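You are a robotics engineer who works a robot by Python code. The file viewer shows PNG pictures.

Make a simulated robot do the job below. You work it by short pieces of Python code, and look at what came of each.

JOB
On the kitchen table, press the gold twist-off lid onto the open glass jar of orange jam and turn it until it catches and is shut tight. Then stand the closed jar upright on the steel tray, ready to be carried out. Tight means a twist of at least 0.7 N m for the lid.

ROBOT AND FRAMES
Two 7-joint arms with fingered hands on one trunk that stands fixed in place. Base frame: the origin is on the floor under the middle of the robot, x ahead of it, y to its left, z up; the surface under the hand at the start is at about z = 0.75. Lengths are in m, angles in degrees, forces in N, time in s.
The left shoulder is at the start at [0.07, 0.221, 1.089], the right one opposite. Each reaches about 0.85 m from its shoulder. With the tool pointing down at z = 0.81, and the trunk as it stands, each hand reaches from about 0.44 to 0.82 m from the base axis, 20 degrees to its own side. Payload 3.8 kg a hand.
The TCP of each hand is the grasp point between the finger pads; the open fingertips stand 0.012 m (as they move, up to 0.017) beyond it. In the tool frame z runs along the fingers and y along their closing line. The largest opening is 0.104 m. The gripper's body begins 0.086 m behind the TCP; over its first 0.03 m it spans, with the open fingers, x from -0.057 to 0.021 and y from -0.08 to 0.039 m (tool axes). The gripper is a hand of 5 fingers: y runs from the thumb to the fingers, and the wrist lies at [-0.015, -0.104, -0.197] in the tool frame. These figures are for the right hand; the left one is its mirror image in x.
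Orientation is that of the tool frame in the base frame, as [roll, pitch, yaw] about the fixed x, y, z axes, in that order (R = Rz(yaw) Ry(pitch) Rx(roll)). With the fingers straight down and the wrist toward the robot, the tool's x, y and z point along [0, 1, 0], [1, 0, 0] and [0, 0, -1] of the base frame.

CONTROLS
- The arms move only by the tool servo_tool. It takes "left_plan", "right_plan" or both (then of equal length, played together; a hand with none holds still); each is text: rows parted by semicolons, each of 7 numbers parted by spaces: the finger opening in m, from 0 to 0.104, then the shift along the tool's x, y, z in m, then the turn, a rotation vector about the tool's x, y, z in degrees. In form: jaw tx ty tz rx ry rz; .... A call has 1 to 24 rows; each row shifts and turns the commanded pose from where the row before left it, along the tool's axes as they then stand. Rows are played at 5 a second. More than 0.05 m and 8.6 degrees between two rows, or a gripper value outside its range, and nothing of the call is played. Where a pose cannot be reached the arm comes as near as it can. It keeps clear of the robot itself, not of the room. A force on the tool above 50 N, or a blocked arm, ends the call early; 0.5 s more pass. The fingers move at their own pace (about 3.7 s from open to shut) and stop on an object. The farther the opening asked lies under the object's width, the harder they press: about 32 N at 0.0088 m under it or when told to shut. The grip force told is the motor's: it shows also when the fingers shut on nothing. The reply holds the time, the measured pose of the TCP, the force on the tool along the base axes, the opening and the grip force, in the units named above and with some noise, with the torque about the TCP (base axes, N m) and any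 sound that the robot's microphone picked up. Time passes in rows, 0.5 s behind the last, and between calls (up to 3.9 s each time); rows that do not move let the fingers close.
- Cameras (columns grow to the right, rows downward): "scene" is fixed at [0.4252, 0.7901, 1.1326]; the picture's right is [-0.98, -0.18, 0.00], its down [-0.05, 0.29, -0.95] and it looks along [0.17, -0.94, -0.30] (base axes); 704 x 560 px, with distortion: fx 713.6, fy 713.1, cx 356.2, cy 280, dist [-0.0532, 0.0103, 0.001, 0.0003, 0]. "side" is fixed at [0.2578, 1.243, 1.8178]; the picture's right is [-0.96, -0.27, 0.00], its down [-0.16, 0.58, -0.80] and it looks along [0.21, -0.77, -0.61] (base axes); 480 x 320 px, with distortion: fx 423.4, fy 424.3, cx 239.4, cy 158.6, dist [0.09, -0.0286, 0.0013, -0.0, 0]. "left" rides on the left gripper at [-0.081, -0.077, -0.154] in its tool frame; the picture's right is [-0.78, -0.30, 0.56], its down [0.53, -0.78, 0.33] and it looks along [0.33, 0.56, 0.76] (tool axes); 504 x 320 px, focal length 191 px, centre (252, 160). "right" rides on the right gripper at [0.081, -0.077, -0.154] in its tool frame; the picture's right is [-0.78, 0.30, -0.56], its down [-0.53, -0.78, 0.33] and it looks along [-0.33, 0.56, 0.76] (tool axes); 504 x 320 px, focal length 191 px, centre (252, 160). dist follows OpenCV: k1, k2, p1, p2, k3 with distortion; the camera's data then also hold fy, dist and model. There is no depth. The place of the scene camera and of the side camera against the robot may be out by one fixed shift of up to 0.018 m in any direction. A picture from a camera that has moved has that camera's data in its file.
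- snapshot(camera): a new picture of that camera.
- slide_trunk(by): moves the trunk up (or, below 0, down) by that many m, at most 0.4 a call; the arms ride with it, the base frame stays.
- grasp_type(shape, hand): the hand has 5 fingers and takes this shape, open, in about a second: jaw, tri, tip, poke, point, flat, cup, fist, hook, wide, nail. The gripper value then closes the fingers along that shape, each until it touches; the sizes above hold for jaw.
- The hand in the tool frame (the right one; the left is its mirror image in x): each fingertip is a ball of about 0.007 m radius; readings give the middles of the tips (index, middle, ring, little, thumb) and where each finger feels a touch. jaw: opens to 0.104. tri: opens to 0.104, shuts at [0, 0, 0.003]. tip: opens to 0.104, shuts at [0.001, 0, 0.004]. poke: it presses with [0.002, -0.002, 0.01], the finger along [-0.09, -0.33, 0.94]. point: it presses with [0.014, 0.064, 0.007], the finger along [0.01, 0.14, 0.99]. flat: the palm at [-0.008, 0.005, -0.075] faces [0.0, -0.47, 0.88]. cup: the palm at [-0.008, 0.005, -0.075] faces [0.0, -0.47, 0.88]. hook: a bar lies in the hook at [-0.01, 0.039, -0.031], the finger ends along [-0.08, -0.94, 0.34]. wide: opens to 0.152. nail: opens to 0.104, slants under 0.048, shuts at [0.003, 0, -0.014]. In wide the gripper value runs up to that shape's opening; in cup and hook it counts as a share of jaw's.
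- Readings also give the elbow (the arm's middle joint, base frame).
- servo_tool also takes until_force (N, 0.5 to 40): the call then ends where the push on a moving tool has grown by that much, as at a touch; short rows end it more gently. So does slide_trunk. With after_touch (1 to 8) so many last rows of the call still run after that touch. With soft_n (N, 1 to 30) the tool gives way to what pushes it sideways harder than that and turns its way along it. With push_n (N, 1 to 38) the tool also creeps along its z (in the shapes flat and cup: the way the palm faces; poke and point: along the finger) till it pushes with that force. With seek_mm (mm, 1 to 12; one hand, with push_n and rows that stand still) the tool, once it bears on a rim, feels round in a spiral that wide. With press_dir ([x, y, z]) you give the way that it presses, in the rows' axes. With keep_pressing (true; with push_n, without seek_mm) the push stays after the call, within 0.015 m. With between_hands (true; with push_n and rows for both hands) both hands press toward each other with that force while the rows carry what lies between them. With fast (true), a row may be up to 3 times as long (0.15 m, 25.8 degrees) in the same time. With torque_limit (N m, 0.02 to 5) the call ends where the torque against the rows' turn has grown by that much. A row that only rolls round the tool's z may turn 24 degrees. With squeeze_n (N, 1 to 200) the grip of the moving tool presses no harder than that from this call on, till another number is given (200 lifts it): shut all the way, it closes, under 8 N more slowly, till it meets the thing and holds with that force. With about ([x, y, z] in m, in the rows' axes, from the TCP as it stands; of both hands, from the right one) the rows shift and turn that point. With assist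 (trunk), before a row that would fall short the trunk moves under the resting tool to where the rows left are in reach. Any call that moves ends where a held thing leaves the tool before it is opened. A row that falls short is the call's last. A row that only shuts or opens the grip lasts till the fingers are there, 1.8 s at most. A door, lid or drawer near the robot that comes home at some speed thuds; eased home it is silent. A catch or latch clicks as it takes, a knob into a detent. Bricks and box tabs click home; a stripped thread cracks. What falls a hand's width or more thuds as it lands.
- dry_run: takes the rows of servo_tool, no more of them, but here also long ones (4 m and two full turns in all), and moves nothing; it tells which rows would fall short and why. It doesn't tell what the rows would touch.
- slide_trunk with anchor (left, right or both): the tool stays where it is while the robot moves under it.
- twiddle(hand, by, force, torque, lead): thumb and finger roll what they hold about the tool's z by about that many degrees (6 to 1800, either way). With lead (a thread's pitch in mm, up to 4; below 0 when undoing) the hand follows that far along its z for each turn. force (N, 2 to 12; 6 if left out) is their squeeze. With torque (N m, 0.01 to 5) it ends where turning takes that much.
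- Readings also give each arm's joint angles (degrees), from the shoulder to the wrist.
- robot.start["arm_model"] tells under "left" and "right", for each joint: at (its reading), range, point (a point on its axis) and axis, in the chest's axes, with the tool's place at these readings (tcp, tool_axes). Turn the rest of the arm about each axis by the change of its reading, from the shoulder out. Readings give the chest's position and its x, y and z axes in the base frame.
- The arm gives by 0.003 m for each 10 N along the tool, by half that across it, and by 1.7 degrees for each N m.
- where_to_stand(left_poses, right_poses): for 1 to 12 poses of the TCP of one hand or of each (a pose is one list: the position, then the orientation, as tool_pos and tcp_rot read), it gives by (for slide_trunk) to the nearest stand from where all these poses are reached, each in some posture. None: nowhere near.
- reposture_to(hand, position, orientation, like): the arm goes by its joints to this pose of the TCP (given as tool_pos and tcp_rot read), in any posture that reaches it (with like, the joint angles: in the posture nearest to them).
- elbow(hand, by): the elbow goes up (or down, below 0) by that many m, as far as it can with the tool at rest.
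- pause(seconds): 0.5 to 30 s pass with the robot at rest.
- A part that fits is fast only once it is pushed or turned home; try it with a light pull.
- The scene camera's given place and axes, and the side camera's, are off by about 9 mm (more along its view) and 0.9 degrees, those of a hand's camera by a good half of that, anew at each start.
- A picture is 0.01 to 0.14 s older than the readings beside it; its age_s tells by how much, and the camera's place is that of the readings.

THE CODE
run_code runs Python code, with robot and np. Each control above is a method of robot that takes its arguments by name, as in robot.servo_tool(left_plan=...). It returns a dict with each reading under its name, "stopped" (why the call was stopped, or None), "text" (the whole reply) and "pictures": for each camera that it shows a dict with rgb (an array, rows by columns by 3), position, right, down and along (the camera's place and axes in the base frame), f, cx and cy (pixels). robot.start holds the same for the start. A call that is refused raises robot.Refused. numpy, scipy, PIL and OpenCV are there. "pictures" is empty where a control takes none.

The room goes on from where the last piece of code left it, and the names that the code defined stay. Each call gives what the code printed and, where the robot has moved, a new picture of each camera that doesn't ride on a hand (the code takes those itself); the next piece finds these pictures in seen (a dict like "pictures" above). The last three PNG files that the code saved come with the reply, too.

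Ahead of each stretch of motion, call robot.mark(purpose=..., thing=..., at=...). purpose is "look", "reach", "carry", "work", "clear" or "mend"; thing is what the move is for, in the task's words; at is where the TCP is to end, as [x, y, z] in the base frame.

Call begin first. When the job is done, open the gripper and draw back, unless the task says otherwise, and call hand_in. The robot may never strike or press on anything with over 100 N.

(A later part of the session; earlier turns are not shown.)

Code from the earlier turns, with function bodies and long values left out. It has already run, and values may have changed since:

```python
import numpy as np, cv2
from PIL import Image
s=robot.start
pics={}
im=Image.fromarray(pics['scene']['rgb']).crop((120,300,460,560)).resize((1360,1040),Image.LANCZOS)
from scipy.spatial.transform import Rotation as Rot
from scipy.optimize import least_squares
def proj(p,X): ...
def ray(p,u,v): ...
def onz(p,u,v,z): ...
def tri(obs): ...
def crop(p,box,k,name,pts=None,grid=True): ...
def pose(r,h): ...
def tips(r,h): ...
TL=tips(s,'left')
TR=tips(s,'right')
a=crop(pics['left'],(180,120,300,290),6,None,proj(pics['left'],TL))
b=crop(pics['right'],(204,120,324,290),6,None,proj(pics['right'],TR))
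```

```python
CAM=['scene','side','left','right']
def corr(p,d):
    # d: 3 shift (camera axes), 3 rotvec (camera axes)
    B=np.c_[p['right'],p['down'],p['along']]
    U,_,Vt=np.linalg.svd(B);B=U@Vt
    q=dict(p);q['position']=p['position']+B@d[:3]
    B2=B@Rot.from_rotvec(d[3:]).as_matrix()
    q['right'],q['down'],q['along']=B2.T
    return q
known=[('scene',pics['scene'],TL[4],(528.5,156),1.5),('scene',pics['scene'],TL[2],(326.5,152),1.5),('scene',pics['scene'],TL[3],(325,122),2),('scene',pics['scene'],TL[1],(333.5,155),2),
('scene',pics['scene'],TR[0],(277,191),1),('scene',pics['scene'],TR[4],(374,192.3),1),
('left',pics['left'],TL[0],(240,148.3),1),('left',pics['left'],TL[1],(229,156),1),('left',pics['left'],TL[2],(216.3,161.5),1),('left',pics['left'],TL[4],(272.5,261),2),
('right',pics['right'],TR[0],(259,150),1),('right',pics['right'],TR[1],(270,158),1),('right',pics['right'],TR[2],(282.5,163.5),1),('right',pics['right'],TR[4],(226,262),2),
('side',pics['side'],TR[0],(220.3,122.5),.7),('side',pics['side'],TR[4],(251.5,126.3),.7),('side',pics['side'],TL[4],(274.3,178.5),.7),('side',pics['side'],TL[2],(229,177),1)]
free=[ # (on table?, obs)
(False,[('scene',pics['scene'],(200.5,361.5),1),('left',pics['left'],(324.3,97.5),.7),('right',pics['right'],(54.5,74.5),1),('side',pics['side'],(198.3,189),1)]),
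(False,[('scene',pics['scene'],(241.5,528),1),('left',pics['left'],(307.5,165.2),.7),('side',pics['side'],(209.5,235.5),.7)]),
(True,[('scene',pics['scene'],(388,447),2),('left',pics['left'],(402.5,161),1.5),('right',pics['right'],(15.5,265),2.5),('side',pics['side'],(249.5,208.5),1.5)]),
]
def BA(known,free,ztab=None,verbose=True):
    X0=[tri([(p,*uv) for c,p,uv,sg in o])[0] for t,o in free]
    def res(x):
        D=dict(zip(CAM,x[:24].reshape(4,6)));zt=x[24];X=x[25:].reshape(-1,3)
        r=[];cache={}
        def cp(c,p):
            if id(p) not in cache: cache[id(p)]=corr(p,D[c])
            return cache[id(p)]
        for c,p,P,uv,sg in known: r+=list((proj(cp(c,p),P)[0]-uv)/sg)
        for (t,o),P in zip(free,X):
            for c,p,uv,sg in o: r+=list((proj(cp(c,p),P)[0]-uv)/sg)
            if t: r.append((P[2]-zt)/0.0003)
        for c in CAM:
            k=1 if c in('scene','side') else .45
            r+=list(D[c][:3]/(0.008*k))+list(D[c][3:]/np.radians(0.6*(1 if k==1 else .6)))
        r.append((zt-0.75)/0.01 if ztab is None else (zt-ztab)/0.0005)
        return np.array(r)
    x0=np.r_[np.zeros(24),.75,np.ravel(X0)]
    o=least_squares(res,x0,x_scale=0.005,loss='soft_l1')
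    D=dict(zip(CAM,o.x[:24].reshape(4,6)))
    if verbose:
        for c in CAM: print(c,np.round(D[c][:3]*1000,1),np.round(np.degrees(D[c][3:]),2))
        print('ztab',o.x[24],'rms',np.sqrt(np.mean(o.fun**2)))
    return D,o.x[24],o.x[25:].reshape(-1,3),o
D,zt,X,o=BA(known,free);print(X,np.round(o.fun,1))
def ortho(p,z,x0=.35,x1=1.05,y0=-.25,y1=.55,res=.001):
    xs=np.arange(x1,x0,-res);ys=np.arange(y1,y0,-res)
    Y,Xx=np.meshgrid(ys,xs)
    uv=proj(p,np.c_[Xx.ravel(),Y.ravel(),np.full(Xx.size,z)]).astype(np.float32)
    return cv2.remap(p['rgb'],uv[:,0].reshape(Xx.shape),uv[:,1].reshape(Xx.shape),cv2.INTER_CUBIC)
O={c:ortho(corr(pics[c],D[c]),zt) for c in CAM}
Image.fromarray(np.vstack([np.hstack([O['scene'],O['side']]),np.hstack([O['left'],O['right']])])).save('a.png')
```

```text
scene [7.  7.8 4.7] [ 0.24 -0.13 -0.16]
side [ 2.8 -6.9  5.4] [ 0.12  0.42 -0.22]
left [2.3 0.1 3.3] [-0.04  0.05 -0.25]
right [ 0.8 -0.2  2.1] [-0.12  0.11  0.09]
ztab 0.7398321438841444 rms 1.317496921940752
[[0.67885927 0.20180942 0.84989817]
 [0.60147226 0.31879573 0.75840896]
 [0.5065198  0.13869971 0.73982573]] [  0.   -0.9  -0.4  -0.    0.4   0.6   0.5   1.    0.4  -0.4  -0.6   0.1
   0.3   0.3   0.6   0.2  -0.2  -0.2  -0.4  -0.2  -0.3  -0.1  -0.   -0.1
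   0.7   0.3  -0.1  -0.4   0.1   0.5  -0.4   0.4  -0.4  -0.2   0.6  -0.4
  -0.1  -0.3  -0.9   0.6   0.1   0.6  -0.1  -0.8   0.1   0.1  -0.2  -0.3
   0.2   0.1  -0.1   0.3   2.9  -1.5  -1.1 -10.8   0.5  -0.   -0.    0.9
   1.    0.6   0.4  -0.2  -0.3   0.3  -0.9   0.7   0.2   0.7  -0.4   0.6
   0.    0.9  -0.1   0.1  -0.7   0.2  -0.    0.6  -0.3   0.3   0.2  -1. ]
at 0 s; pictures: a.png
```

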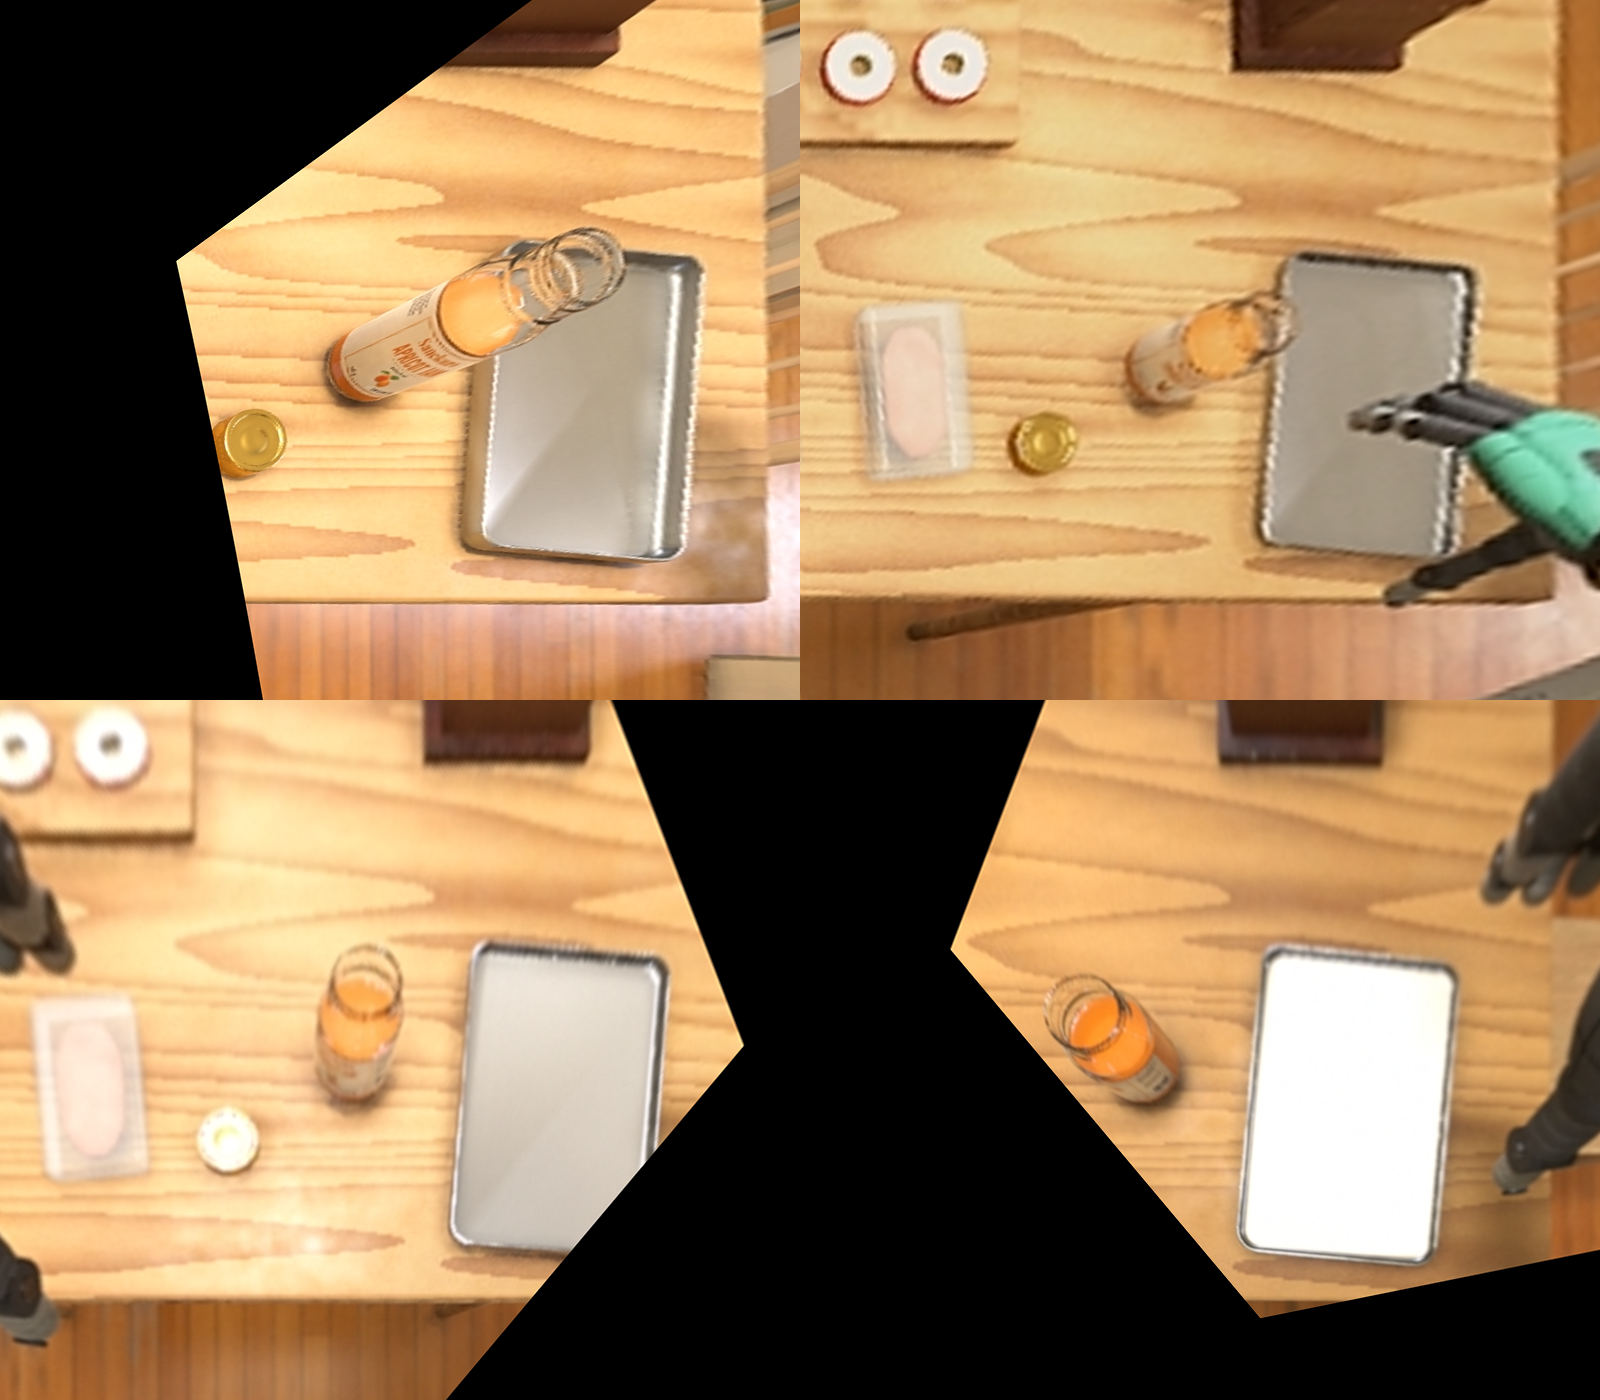

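```python
def feat(im):
    g=np.log(im.astype(np.float32)[...,1:].mean(2)+20)
    return cv2.GaussianBlur(g,(0,0),2.5)-cv2.GaussianBlur(g,(0,0),12)
def match(plist,D,z,centers,hw=(22,40),sr=16,ref=0,thr=.7):
    Q=[corr(p,D[c]) for c,p in plist]
    F=[feat(ortho(q,z)) for q in Q]
    out=[]
    for (cx,cy),idx in centers:
        i0=idx[0]
        T=F[i0][cy-hw[0]:cy+hw[0]+1,cx-hw[1]:cx+hw[1]+1]
        ob=[];info=[]
        for i in idx:
            if i==i0: dx=dy=0;sc=1
            else:
                S=F[i][cy-hw[0]-sr:cy+hw[0]+sr+1,cx-hw[1]-sr:cx+hw[1]+sr+1]
                M=cv2.matchTemplate(S,T,cv2.TM_CCOEFF_NORMED);_,sc,_,l=cv2.minMaxLoc(M);dx,dy=l[0]-sr,l[1]-sr
            info.append((plist[i][0],dx,dy,round(sc,2)))
            if sc>thr:
                P=np.array([1.05-(cy+dy)*.001,.55-(cx+dx)*.001,z])
                ob.append((plist[i][0],plist[i][1],tuple(proj(Q[i],P)[0]),.6))
        print((cx,cy),info)
        if len(ob)>1: out.append((True,ob))
    return out
free0=free[:2]
pl=[(c,pics[c]) for c in CAM]
cen=[((410,195),[0,1,2,3]),((600,207),[0,1,2,3]),((385,541),[0,1,2]),((230,245),[2,1,3]),((205,245),[2,1]),((450,100),[0,1,2,3]),((560,140),[0,1,2,3]),((310,530),[0,1,2]),((400,450),[0,1,2,3]),((700,150),[0,1,3]),((330,205),[0,1,2,3]),((300,290),[0,1]),((270,350),[0,1,2])]
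fr=match(pl,D,.748,cen)
D,zt,X,o=BA(known,free0+fr);print(X[:2],np.round(o.fun,1))
```

```text
(410, 195) [('scene', 0, 0, 1), ('side', 3, -2, 0.99), ('left', 3, -2, 0.99), ('right', 2, -3, 0.99)]
(600, 207) [('scene', 0, 0, 1), ('side', 2, -1, 0.97), ('left', 3, -4, 0.97), ('right', 2, -1, 0.98)]
(385, 541) [('scene', 0, 0, 1), ('side', -1, -2, 0.97), ('left', 2, -2, 0.96)]
(230, 245) [('left', 0, 0, 1), ('side', 0, -1, 0.95), ('right', 2, -4, 0.91)]
(205, 245) [('left', 0, 0, 1), ('side', 0, -1, 0.97)]
(450, 100) [('scene', 0, 0, 1), ('side', 14, -3, 0.56), ('left', 16, -6, 0.57), ('right', 13, -4, 0.56)]
(560, 140) [('scene', 0, 0, 1), ('side', 5, -1, 0.99), ('left', 2, -3, 0.98), ('right', 4, -1, 0.99)]
(310, 530) [('scene', 0, 0, 1), ('side', 1, -2, 0.99), ('left', 16, -1, 0.72)]
(400, 450) [('scene', 0, 0, 1), ('side', 5, -2, 0.73), ('left', -3, -2, 0.73), ('right', -6, -2, 0.15)]
(700, 150) [('scene', 0, 0, 1), ('side', 1, -1, 0.94), ('right', 16, -13, 0.11)]
(330, 205) [('scene', 0, 0, 1), ('side', 3, -2, 0.56), ('left', 2, -1, 0.58), ('right', 2, -4, 0.59)]
(300, 290) [('scene', 0, 0, 1), ('side', 2, -2, 0.97)]
(270, 350) [('scene', 0, 0, 1), ('side', 5, -1, 0.92), ('left', 4, -1, 0.86)]
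scene [7.3 6.7 7.2] [ 0.17 -0.17 -0.05]
side [ 2.6 -8.1  4.8] [ 0.07  0.43 -0.29]
left [2.8 0.7 3.2] [ 0.06 -0.1   0.08]
right [1.2 0.2 1.7] [-0.05  0.01 -0.14]
ztab 0.7477430316570605 rms 0.9126699705225487
[[0.67812218 0.202103   0.85046936]
 [0.60109952 0.31977002 0.76041703]] [ 0.6 -1.1 -0.7  0.1  0.1  0.6  0.4  1.   0.3 -0.5 -0.5 -0.3  0.4  0.2
  0.7  0.2  0.  -0.2 -0.1 -0.4 -0.2 -0.2 -0.  -0.   0.7  0.4 -0.4 -0.6
  0.2  0.5 -0.4  0.4 -0.4 -0.   0.5 -0.3  0.4  0.1 -1.   0.3  0.3 -0.
  0.1 -0.9  0.2  0.2 -0.3 -0.5  0.  -0.3 -0.1  0.1  0.2  0.2 -0.5  0.3
  0.3  0.7  0.1 -0.  -0.1  0.  -0.1 -0.1  0.3  0.2  0.1  0.  -0.3  0.5
  0.5 -0.4  0.4  0.   0.2  0.3 -0.8 -0.2 -0.6 -0.4 -0.1 -0.1  0.   0.
 -0.  -0.   0.   0.2 -0.1 -0.4  0.5  0.2 -0.4 -0.3 -0.4 -0.1 -0.1 -1.4
  0.5 -0.6 -8.3  4.  -0.5 -0.1  1.5 -0.1  1.7  3.  -1.3  0.4 -0.1  0.1
  0.2 -0.2  0.  -0.1  0.   0.3 -0.1 -0.   0.2 -0.4 -0.6  0.7 -0.4  0.2
 -0.1  0.9  0.8  0.9  0.3 -0.3 -0.1  0.3 -1.   0.6  0.1  0.7 -0.5  0.8
  0.2  0.9  0.2 -0.3  0.2  0.3  0.1  0.5 -0.1  0.  -0.4 -0.2]
at 0 s; pictures: none, as the robot has not moved
```

```python
cen=[((410,195),[0,1,2,3]),((600,207),[0,1,2,3]),((385,541),[0,1,2]),((230,245),[2,1,3]),((205,245),[2,1]),((560,140),[0,1,2,3]),((310,530),[0,1]),((700,150),[0,1]),((300,290),[0,1]),((270,350),[0,1,2])]
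fr=match(pl,D,.748,cen,thr=.85)
D,zt,X,o=BA(known,free0+fr);print(X[:2])
Q={c:corr(pics[c],D[c]) for c in CAM}
def circ(c,r,z,n=90):
    t=np.linspace(0,2*np.pi,n,endpoint=False);return np.c_[c[0]+r*np.cos(t),c[1]+r*np.sin(t),np.full(n,z)]
J=X[0].copy();Ld=X[1].copy()
M=np.r_[circ(J,.0285,J[2]),circ(J,.037,zt+.01),circ(J,.037,zt+.07),circ(Ld,.0305,Ld[2]),circ(Ld,.0305,zt)]
crop(pics['scene'],(150,335,300,560),6,'a.png',proj(Q['scene'],M))
crop(pics['left'],(280,70,370,190),10,'b.png',proj(Q['left'],M))
crop(pics['right'],(10,45,110,145),10,'c.png',proj(Q['right'],M))
```

```text
(410, 195) [('scene', 0, 0, 1), ('side', 0, 0, 0.99), ('left', 1, 0, 0.99), ('right', 0, -1, 0.99)]
(600, 207) [('scene', 0, 0, 1), ('side', 0, 0, 0.96), ('left', 1, 0, 0.97), ('right', 0, 0, 0.98)]
(385, 541) [('scene', 0, 0, 1), ('side', -2, -1, 0.98), ('left', -1, -1, 0.96)]
(230, 245) [('left', 0, 0, 1), ('side', 0, -1, 0.95), ('right', 1, -2, 0.91)]
(205, 245) [('left', 0, 0, 1), ('side', 0, 0, 0.97)]
(560, 140) [('scene', 0, 0, 1), ('side', 2, 0, 0.99), ('left', 2, 1, 0.98), ('right', 0, 0, 0.99)]
(310, 530) [('scene', 0, 0, 1), ('side', -1, -1, 0.99)]
(700, 150) [('scene', 0, 0, 1), ('side', -2, -1, 0.95)]
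(300, 290) [('scene', 0, 0, 1), ('side', 1, 0, 0.98)]
(270, 350) [('scene', 0, 0, 1), ('side', 3, 0, 0.93), ('left', 2, 0, 0.87)]
scene [7.2 6.8 7.3] [ 0.18 -0.17  0.04]
side [ 1.9 -7.5  3.4] [ 0.1   0.45 -0.25]
left [3.1 0.6 3.4] [ 0.03 -0.19  0.  ]
right [1.2 0.2 1.2] [-0.04  0.01 -0.09]
ztab 0.7484799138965292 rms 0.40183137985771855
[[0.67816458 0.20249932 0.85087139]
 [0.60134707 0.32017044 0.76086309]]
at 0 s; pictures: a.png, b.png, c.png
```

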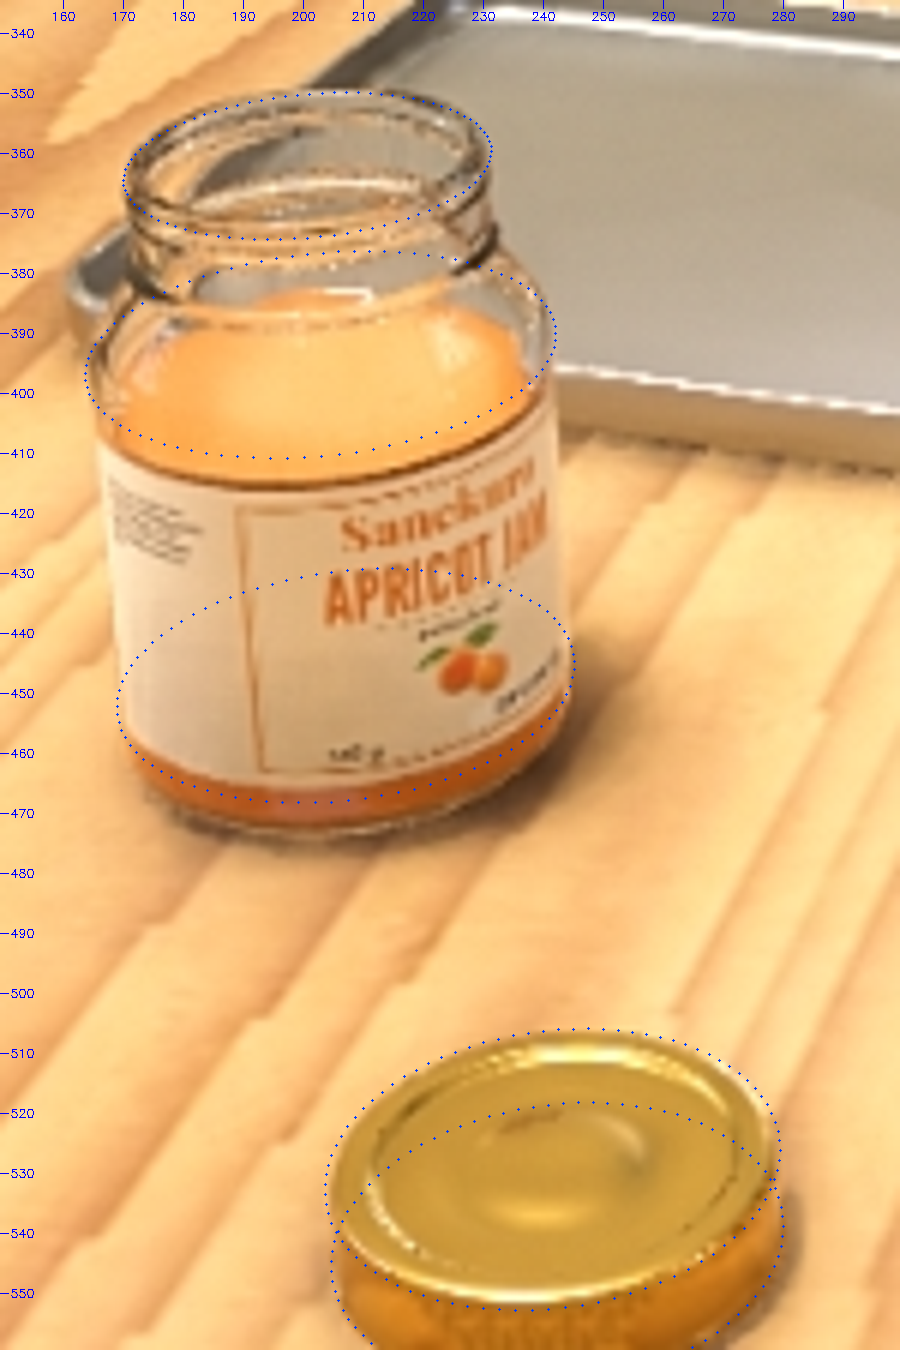

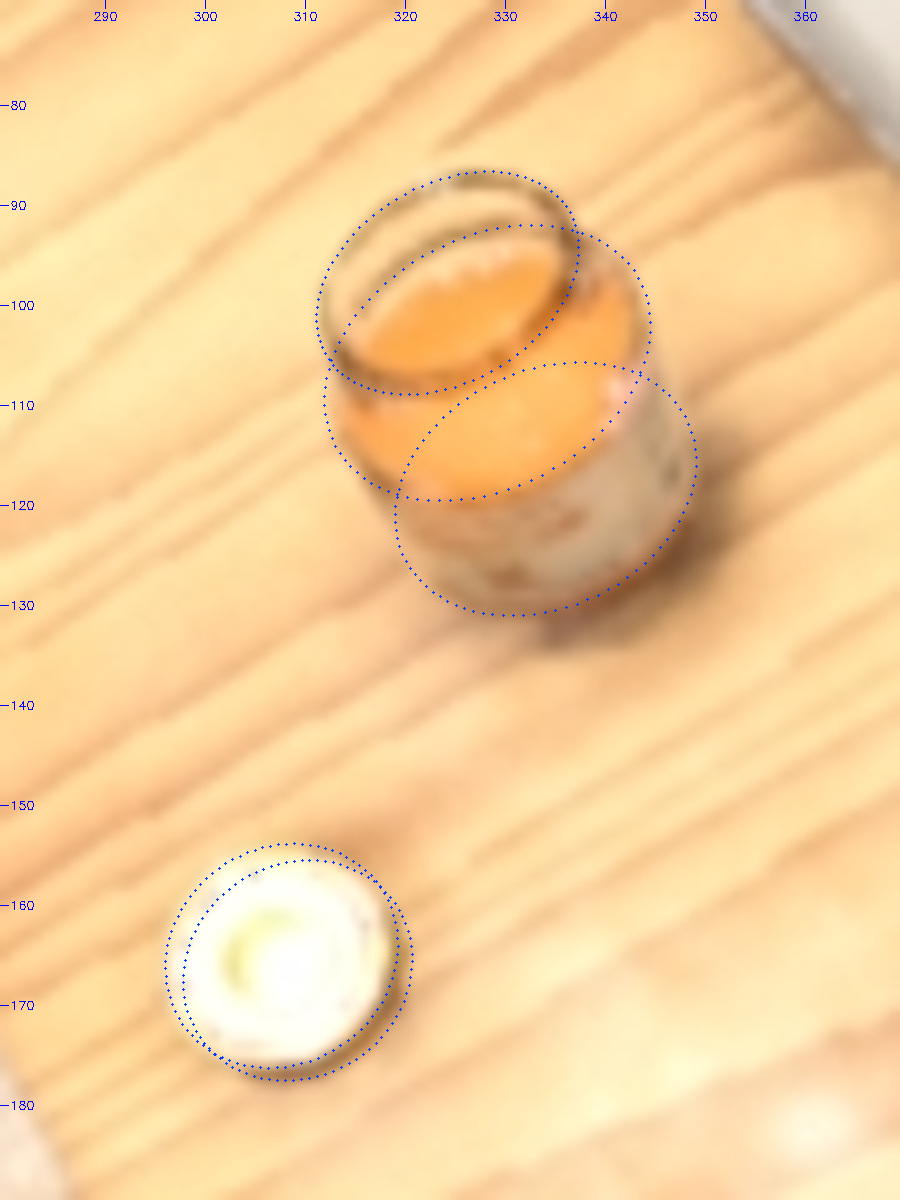

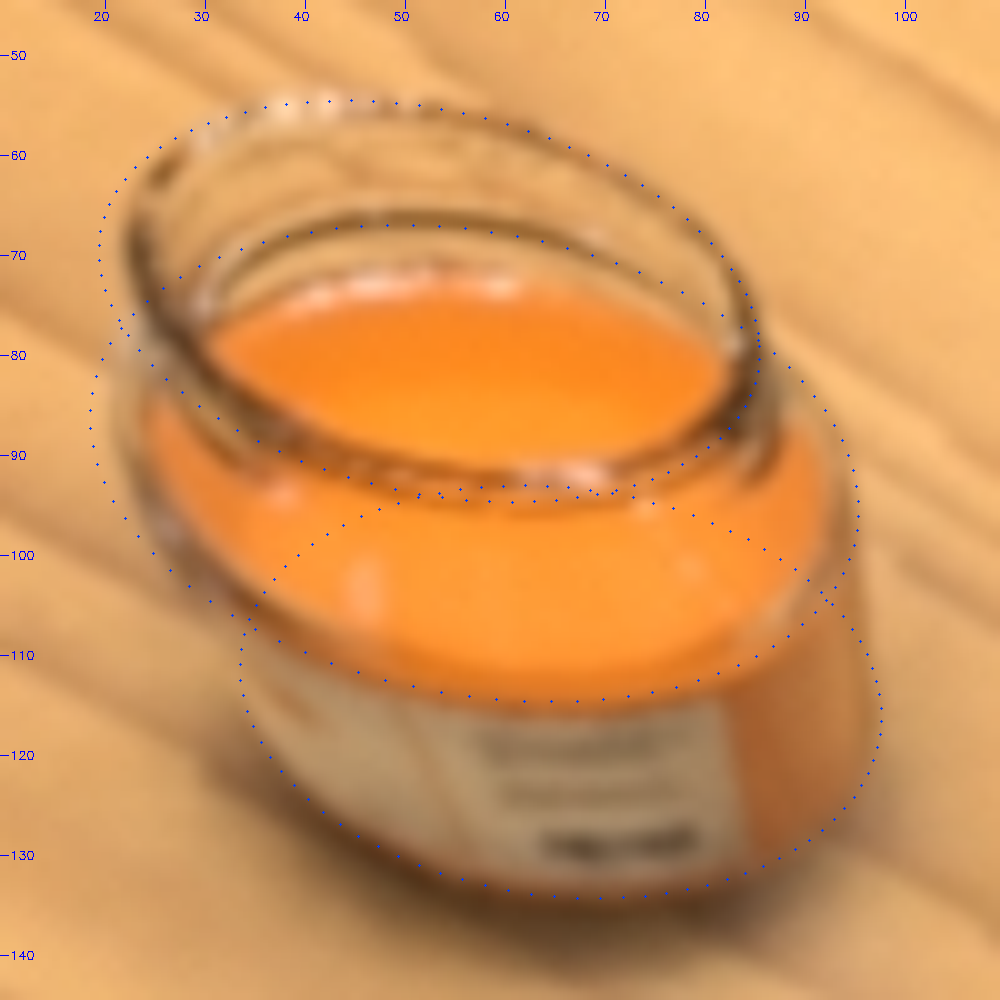

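```python
from scipy.spatial.transform import Slerp
AM=s['arm_model']
def fk(h,q,r=s,all=False):
    m=AM[h];R=np.eye(3);t=np.zeros(3);pts=[]
    for a,p,ax,qq in zip(m['at'],m['point'],m['axis'],q):
        p=np.array(p);pts.append(R@p+t)
        Ri=Rot.from_rotvec(np.array(ax)/np.linalg.norm(ax)*np.radians(qq-a)).as_matrix()
        t=t+R@(p-Ri@p);R=R@Ri
    C=np.array(r['chest axes']).T;c=np.array(r['chest position'])
    P=C@(R@np.array(m['tcp'])+t)+c;Rt=C@R@np.array(m['tool_axes']).T
    if all: return P,Rt,np.array(pts)@C.T+c
    return P,Rt
def ik(h,P,R,q0,r=s):
    lo,hi=np.array(AM[h]['range']).T
    def f(q):
        p,Rr=fk(h,q,r);return np.r_[(p-P)*1000,np.degrees(Rot.from_matrix(Rr@R.T).as_rotvec())*3,(q-q0)*.02]
    o=least_squares(f,np.clip(q0,lo+1.1,hi-1.1),bounds=(lo+1,hi-1));return o.x,np.linalg.norm(o.fun[:6])
def Rdown(yaw): return Rot.from_euler('xyz',[180,0,yaw],degrees=True).as_matrix()
def Rside(az,tilt):
    a,t=np.radians([az,tilt]);z=np.array([np.cos(a)*np.cos(t),np.sin(a)*np.cos(t),-np.sin(t)]);y=np.array([np.sin(a),-np.cos(a),0]);return np.c_[np.cross(y,z),y,z]
def rows(P0,R0,way):
    out=[]
    for j,P,R in way:
        d=R0.T@(P-P0);rv=np.degrees(Rot.from_matrix(R0.T@R).as_rotvec())
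        out.append('%.4f %.5f %.5f %.5f %.3f %.3f %.3f'%(j,*d,*rv));P0,R0=P,R
    return '; '.join(out)
qL=np.array(s['left_joint angles']);qR=np.array(s['right_joint angles'])
for rng in (range(90,230,15),range(90,-120,-15)):
    q=qL.copy()
    for y in rng:
        q,e=ik('left',np.array([.678,.202,.855]),Rdown(y),q);print(y,np.round(q),round(e,1),np.round(fk('left',q,all=True)[2][3],2))
for az in (60,75,90,105):
  for P in ([.678,.208,.802],[.64,0.0,.805]):
    q,e=ik('right',np.array(P),Rside(az,15),qR);print(az,P,np.round(q),round(e,1),np.round(fk('right',q,all=True)[2][[3,5,6]],3).tolist())
```

```text
90 [ 63.  28. -34.  82.  31. -80.  26.] 0.0 [0.29 0.34 0.94]
105 [ 64.  25. -36.  82.  22. -86.  41.] 0.0 [0.3  0.33 0.94]
120 [ 65.  21. -37.  79.  13. -93.  54.] 0.0 [0.31 0.31 0.94]
135 [  68.   17.  -38.   74.    7. -100.   66.] 0.0 [0.32 0.29 0.95]
150 [  71.   11.  -38.   65.    2. -106.   78.] 0.0 [0.33 0.26 0.96]
165 [  76.    6.  -38.   54.   -1. -110.   89.] 0.0 [0.34 0.23 0.98]
180 [  83.   -1.  -36.   36.   -3. -111.  101.] 0.0 [0.35 0.2  1.02]
195 [  94.   -8.  -33.   11.   -2. -106.  113.] 7.3 [0.36 0.16 1.07]
210 [  94.   -8.  -29.   11.   -2. -110.  126.] 22.7 [0.36 0.17 1.07]
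225 [  94.   -7.  -22.   11.   -2. -113.  139.] 36.1 [0.36 0.17 1.08]
90 [ 63.  28. -34.  82.  31. -80.  26.] 0.0 [0.29 0.34 0.94]
75 [ 63.  29. -33.  80.  42. -76.   9.] 0.0 [0.29 0.35 0.94]
60 [ 65.  29. -31.  75.  52. -75. -10.] 0.0 [0.29 0.35 0.95]
45 [ 68.  27. -30.  67.  61. -78. -30.] 0.0 [0.3  0.34 0.96]
30 [ 73.  24. -29.  56.  68. -83. -49.] 0.0 [0.32 0.33 0.98]
15 [ 80.  20. -30.  39.  71. -89. -69.] 0.0 [0.34 0.3  1.01]
0 [ 94.  11. -32.  11.  70. -93. -94.] 5.0 [0.36 0.26 1.07]
-15 [  94.   10.  -35.   11.   71.  -97. -106.] 20.5 [0.36 0.26 1.07]
-30 [  95.    9.  -39.   11.   72. -101. -118.] 34.3 [0.36 0.25 1.08]
-45 [  96.    8.  -45.   11.   72. -105. -131.] 45.6 [0.36 0.24 1.08]
-60 [  97.    7.  -53.   11.   73. -108. -144.] 53.6 [0.36 0.23 1.08]
-75 [  98.    5.  -60.   11.   72. -111. -158.] 58.0 [0.36 0.22 1.08]
-90 [ 100.    4.  -85.   13.   88. -111. -171.] 58.3 [0.36 0.21 1.08]
-105 [ 101.    9.  -92.   28.   90. -110. -171.] 62.4 [0.36 0.24 1.08]
60 [0.678, 0.208, 0.802] [ 42. -22. -29.  53. -52. -17. 131.] 0.1 [[0.224, -0.099, 0.872], [0.49, 0.092, 0.839], [0.54, 0.112, 0.827]]
60 [0.64, 0.0, 0.805] [ 18.  -8. -10.  94.  21. -26.  52.] 0.0 [[0.13, -0.173, 0.806], [0.452, -0.116, 0.842], [0.502, -0.096, 0.83]]
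75 [0.678, 0.208, 0.802] [ 46. -18. -25.  50.  32. -12.  48.] 0.0 [[0.245, -0.119, 0.878], [0.527, 0.047, 0.839], [0.57, 0.08, 0.827]]
75 [0.64, 0.0, 0.805] [ 25.  -2.  -8.  87.  53. -36.  28.] 0.0 [[0.164, -0.208, 0.812], [0.489, -0.161, 0.842], [0.532, -0.128, 0.83]]
90 [0.678, 0.208, 0.802] [ 56. -22.  -6.  34.  70. -30.  -6.] 0.1 [[0.278, -0.109, 0.916], [0.573, 0.014, 0.839], [0.607, 0.056, 0.827]]
90 [0.64, 0.0, 0.805] [ 34.  -6.   3.  75.  63. -56.   8.] 0.0 [[0.206, -0.19, 0.832], [0.536, -0.194, 0.842], [0.569, -0.152, 0.83]]
105 [0.678, 0.208, 0.802] [ 72. -21.   7.  11.  72. -41. -22.] 18.0 [[0.32, -0.12, 0.976], [0.602, -0.006, 0.849], [0.626, 0.041, 0.837]]
105 [0.64, 0.0, 0.805] [ 47.  -5.   7.  56.  69. -71.  -4.] 0.0 [[0.261, -0.201, 0.868], [0.589, -0.215, 0.842], [0.61, -0.165, 0.83]]
at 0 s; pictures: none, as the robot has not moved
```

```python
from scipy.interpolate import CubicSpline
def ease(n,a=.25):
    t=np.linspace(0,1,1001);v=np.minimum(1,np.minimum(t,1-t)/a);c=np.cumsum(v);c/=c[-1]
    return np.interp(np.arange(1,n+1)/n,t,c)
def bez(pts,u):
    p=[np.array(x,float) for x in pts]
    while len(p)>1: p=[a*(1-u)+b*u for a,b in zip(p,p[1:])]
    return p[0]
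def path(pts,R0,R1,n,j0,j1=None,a=.25,ru=(0,1)):
    j1=j0 if j1 is None else j1
    S=Slerp([0,1],Rot.from_matrix([R0,R1]))
    return [(j0+(j1-j0)*u,bez(pts,u),S(np.clip((u-ru[0])/(ru[1]-ru[0]),0,1)).as_matrix()) for u in ease(n,a)]
RR=Rside(70,15)
Jc=np.array([.678,.202,.804])
GR=Jc+RR[:,2]*.008
preR=GR-RR[:,2]*.065+[0,0,.008]
PR,R0R=pose(s,'right');PL,R0L=pose(s,'left')
RL=Rdown(110)
preL=np.array([.601,.320,.805])-RL[:,0]*.002
n=14
wR=path([PR,PR+[0,.05,-.04],preR-RR[:,2]*.05+[0,0,.02],preR],R0R,RR,n,.104)
wL=path([PL,PL+[.08,-.01,-.05],preL+[0,0,.10],preL],R0L,RL,n,.08)
d=robot.dry_run(left_plan=rows(PL,R0L,wL+[(.08,preL,RL)]),right_plan=rows(PR,R0R,wR+[(.104,GR,RR)]));print(d['text'])
T=np.array([.678,.202,.855])
d=robot.dry_run(left_plan=rows(PL,R0L,[(.08,preL,RL),(.08,preL+[0,0,.1],RL)]+[(.08,T,Rdown(y)) for y in (160,140,120,100,80,60,40,20,10,0)]),right_plan=rows(PR,R0R,[(.104,preR,RR)]+[(.104,GR,RR)]*11));print(d['text'])
```

```text
every row is in reach
left fingertips at the last pose, as now bent (base frame): [[0.658, 0.332, 0.802], [0.653, 0.349, 0.801], [0.648, 0.365, 0.805], [0.64, 0.378, 0.824], [0.546, 0.298, 0.803]]
right fingertips at the last pose, as now bent (base frame): [[0.736, 0.194, 0.807], [0.736, 0.19, 0.79], [0.733, 0.183, 0.775], [0.724, 0.163, 0.765], [0.625, 0.232, 0.801]]
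left hand would fall short: row 12 (row 12: the arm is stretched; short by 0.002 m and 3.0 degrees; the last pose is in reach with the trunk moved by -0.15 m; with assist the robot looks for a place from which the rows are in reach)
left fingertips at the last pose, as now bent (base frame): [[0.671, 0.144, 0.852], [0.688, 0.143, 0.851], [0.705, 0.142, 0.855], [0.72, 0.145, 0.874], [0.677, 0.261, 0.853]]
right fingertips at the last pose, as now bent (base frame): [[0.736, 0.194, 0.807], [0.736, 0.191, 0.79], [0.733, 0.183, 0.775], [0.724, 0.163, 0.765], [0.625, 0.232, 0.802]]
at 0 s; pictures: scene, side
```

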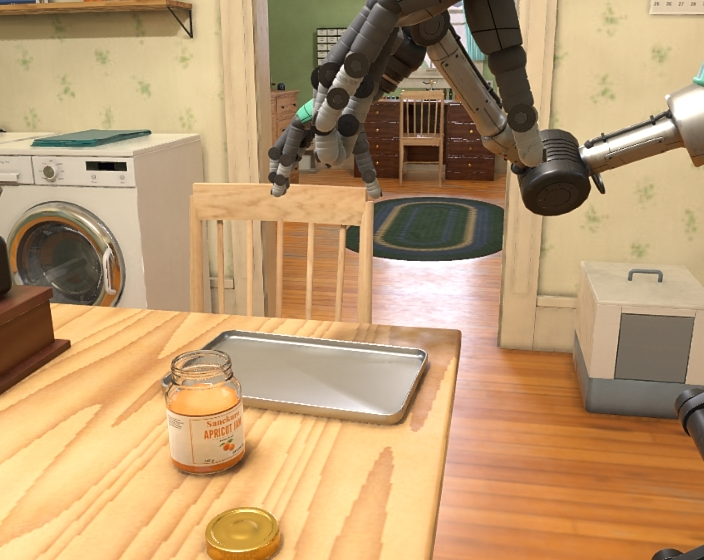

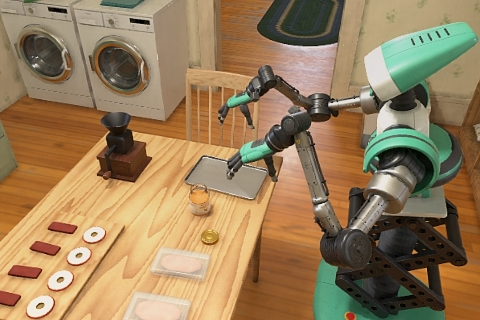

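```python
def show(r):
    print(r['text'])
robot.mark(purpose='reach',thing='gold twist-off lid (left hand) and jar of orange jam (right hand)',at=preL.tolist())
r=robot.grasp_type(shape='tri',hand='left');print(r['left_fingertips'],r['left_tool_pos'],r['left_tcp_rot'])
r=robot.servo_tool(left_plan=rows(PL,R0L,wL),right_plan=rows(PR,R0R,wR));show(r)
cmd={'left':(preL.copy(),RL.copy()),'right':(preR.copy(),RR.copy())}
def snap():
    out={}
    for c in CAM:
        rr=robot.snapshot(camera=c);out[c]=rr['pictures'][c]
    return out,rr
p1,r1=snap()
print(r1['text'])
Q1={c:corr(p1[c],D[c]) for c in CAM}
M=np.r_[circ(J,.0275,J[2]),circ(J,.036,zt+.01),circ(J,.036,zt+.07),circ(Ld,.030,Ld[2]),circ(Ld,.030,zt)]
crop(p1['left'],(170,0,504,320),4,'b.png',proj(Q1['left'],M))
crop(p1['right'],(100,0,400,320),4,'c.png',proj(Q1['right'],M))
```

```text
[[-0.0091, 0.0578, 0.003], [0.0091, 0.0585, 0.0037], [0.0257, -0.0066, -0.0519], [0.0376, -0.0075, -0.0554], [-0.0009, -0.059, 0.001]] [0.4549, 0.3408, 1.0702] [-180.0, -0.1, 90.0]
t: 4.3
left_tool_pos: [0.6, 0.3181, 0.8043]
left_tcp_rot: [-179.9, 0.0, 110.0]
left_wrist_force: [-0.5, 0.1, -0.1]
left_wrist_torque: [-0.02, 0.02, 0.0]
left_gripper_width: 0.0796
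left_gripper_force: 0.1
left_shape: tri
left_fingertips: [[-0.009, 0.0466, 0.004], [0.009, 0.0477, 0.0039], [0.0246, -0.0062, -0.0545], [0.0375, -0.0079, -0.0616], [0.0005, -0.0487, 0.0033]]
left_joint angles: [45.3, 47.9, -29.9, 100.3, 30.2, -80.2, 47.2]
left_elbow: [0.2041, 0.4285, 0.9285]
right_tool_pos: [0.6573, 0.1505, 0.8263]
right_tcp_rot: [-179.7, -75.1, 69.6]
right_wrist_force: [0.7, 0.1, 0.1]
right_wrist_torque: [0.01, 0.0, -0.01]
right_gripper_width: 0.1041
right_gripper_force: 0.0
right_shape: jaw
right_fingertips: [[0.0066, 0.0579, 0.0029], [-0.0112, 0.0587, 0.0038], [-0.0281, 0.0592, -0.0011], [-0.0432, 0.0571, -0.0183], [0.0006, -0.0588, 0.0021]]
right_joint angles: [40.9, -1.7, -39.1, 74.2, -1.3, -20.7, 99.2]
right_elbow: [0.2305, -0.1929, 0.8478]
left joints allow a turn about the tool's z of: [130.0, -60.0]
right joints allow a turn about the tool's z of: [120.0, -80.0]
trunk travel left (down, up): [-0.173, 0.283]
chest position: [0.0301, -0.0002, 1.0973]
chest axes: [[0.9781, 0.0, -0.2082], [0.0, 1.0, -0.0002], [0.2082, 0.0002, 0.9781]]
taken
at 4 s; pictures: scene, side, b.png, c.png
```

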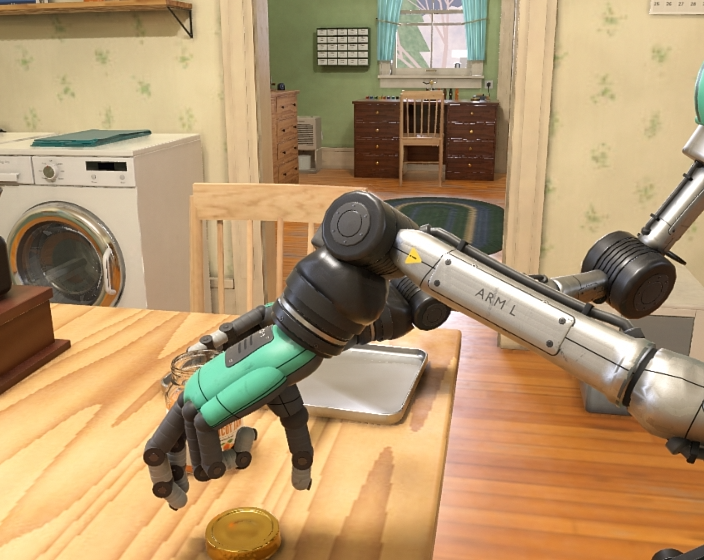

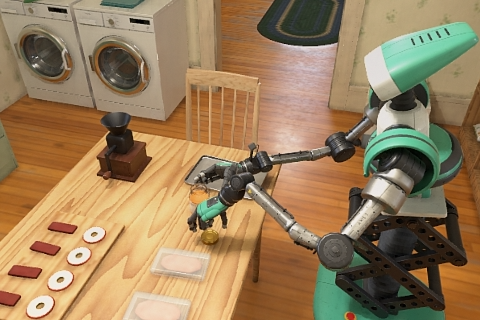

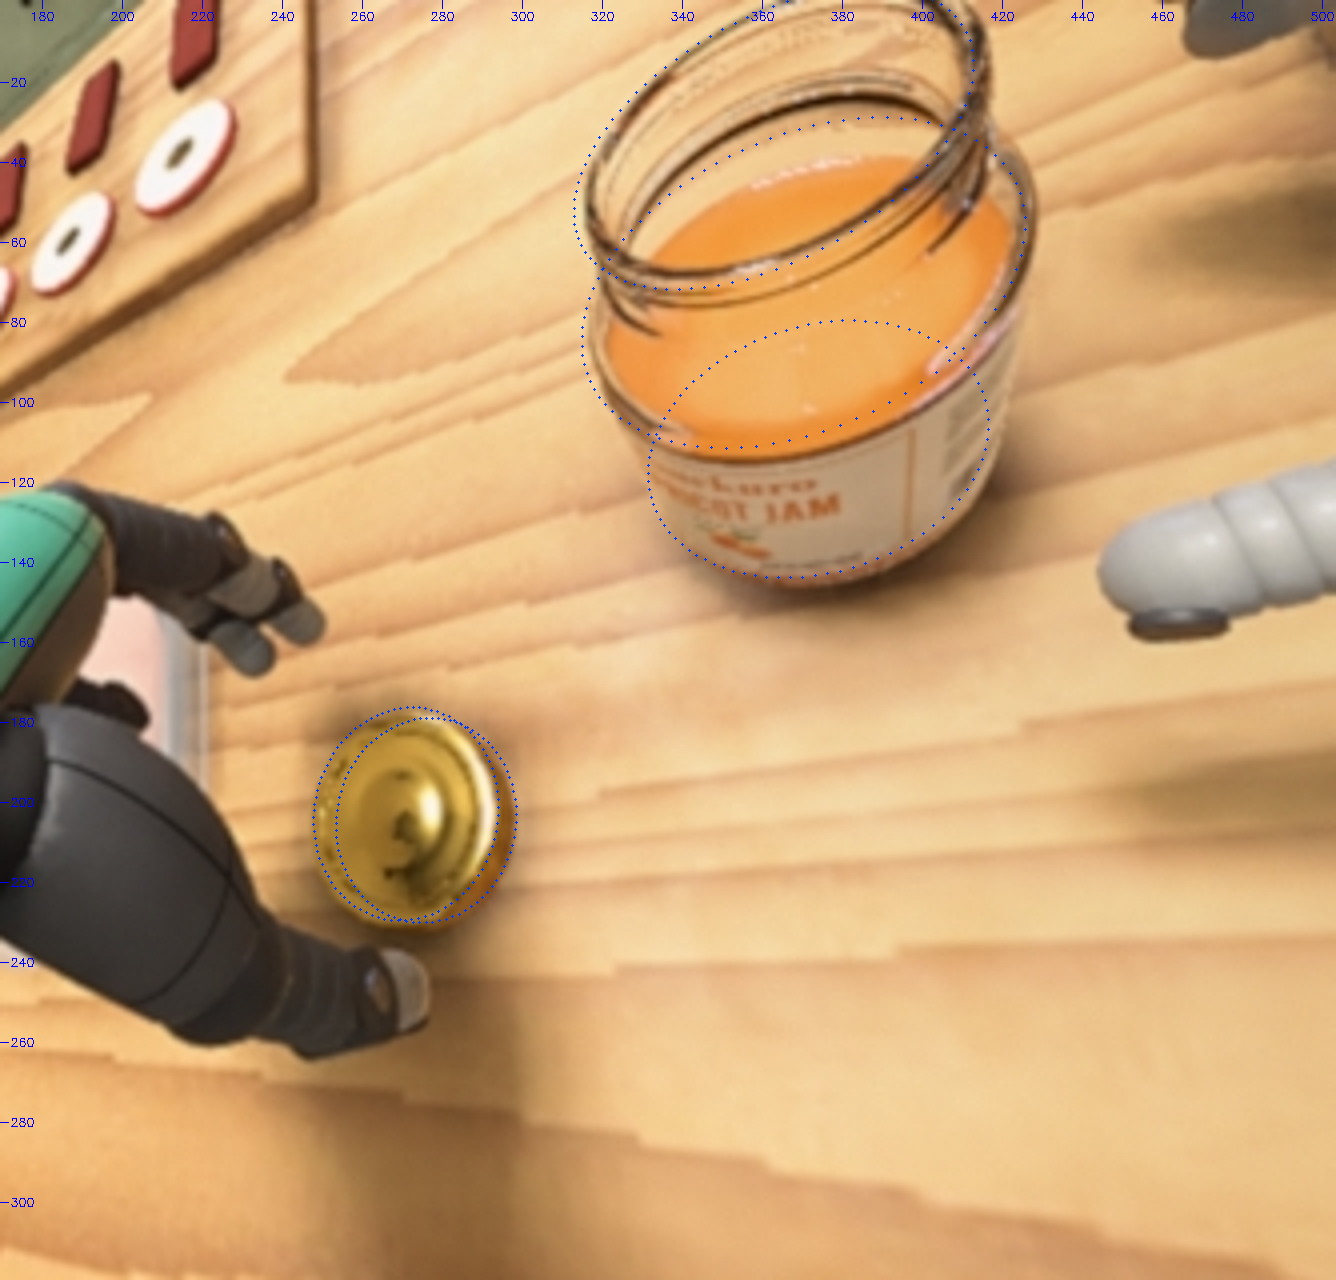

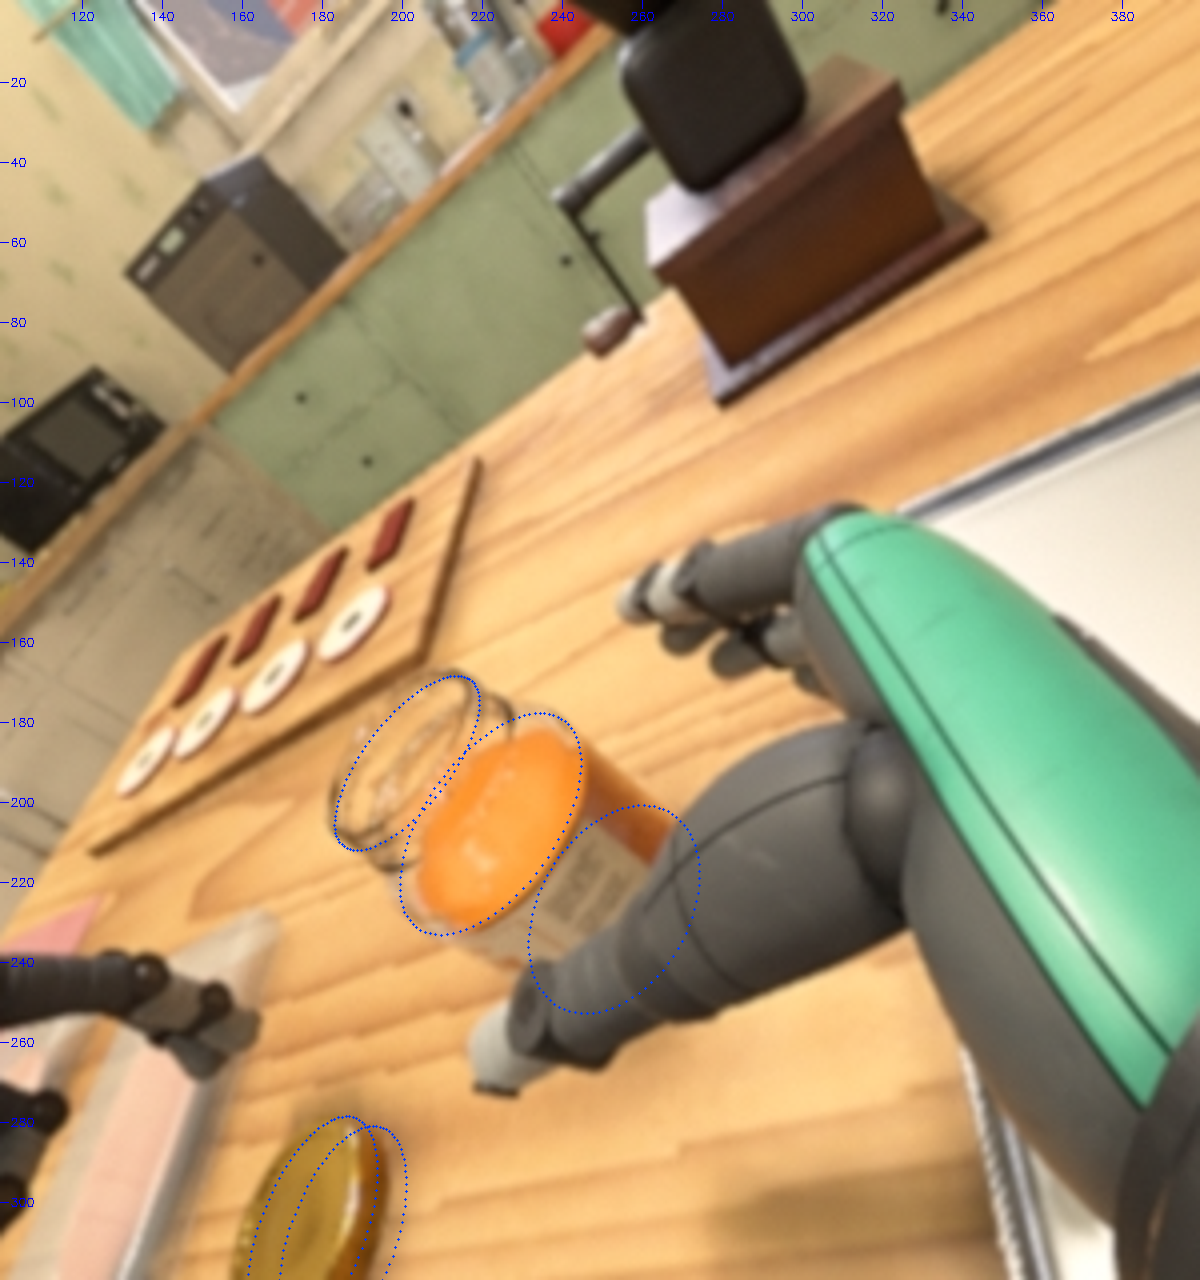

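```python
r1=r
TL1=tips(r1,'left');TR1=tips(r1,'right')
crop(p1['scene'],(140,440,330,560),7,'a.png',proj(Q1['scene'],np.r_[TL1,TR1]))
a=crop(p1['left'],(220,140,310,270),8,None,proj(Q1['left'],np.r_[TL1,TR1]))
b=crop(p1['left'],(305,0,435,130),8,None)
Image.fromarray(np.hstack([a,b])).save('b.png')
crop(p1['right'],(130,155,290,320),7,'c.png',proj(Q1['right'],np.r_[TL1,TR1]))
for c in CAM: print(c,np.round(proj(Q1[c],np.r_[TL1,TR1]),1).tolist())
for h in ('left','right'):
  for pp,rr in((pics,s),(p1,r1)):
    P,R=pose(rr,h);print(R.T@(pp[h]['position']-P),R.T@pp[h]['along'])
```

```text
scene [[182.7, 484.0], [179.7, 497.0], [246.1, 434.7], [248.3, 434.7], [302.6, 479.2], [195.7, 350.1], [198.7, 363.9], [205.1, 373.7], [219.8, 375.8], [287.1, 378.3]]
side [[195.4, 225.4], [195.1, 229.4], [211.3, 219.1], [211.8, 220.4], [224.6, 225.6], [195.8, 178.5], [196.6, 181.5], [198.3, 183.3], [202.4, 182.7], [221.9, 191.8]]
left [[245.4, 154.9], [233.0, 162.7], [186.5, 204.2], [167.9, 212.5], [267.6, 247.9], [471.0, -40.9], [471.1, -15.1], [483.7, 0.5], [525.1, 4.8], [465.4, 140.0]]
right [[162.4, 258.9], [153.6, 265.5], [83.0, 305.7], [66.5, 313.0], [140.2, 354.0], [260.6, 151.3], [271.9, 159.4], [285.1, 165.4], [304.6, 169.1], [227.4, 263.5]]
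[-0.08116536 -0.07715799 -0.1544419 ] [0.33353909 0.55481639 0.7621833 ]
[-0.08143198 -0.07651847 -0.15386668] [0.33591606 0.55288448 0.7625362 ]
[ 0.0814 -0.0762 -0.1558] [-0.3354  0.5569  0.7599]
[ 0.08270652 -0.07475385 -0.15429499] [-0.33211601  0.557306    0.76109854]
at 4 s; pictures: a.png, b.png, c.png
```

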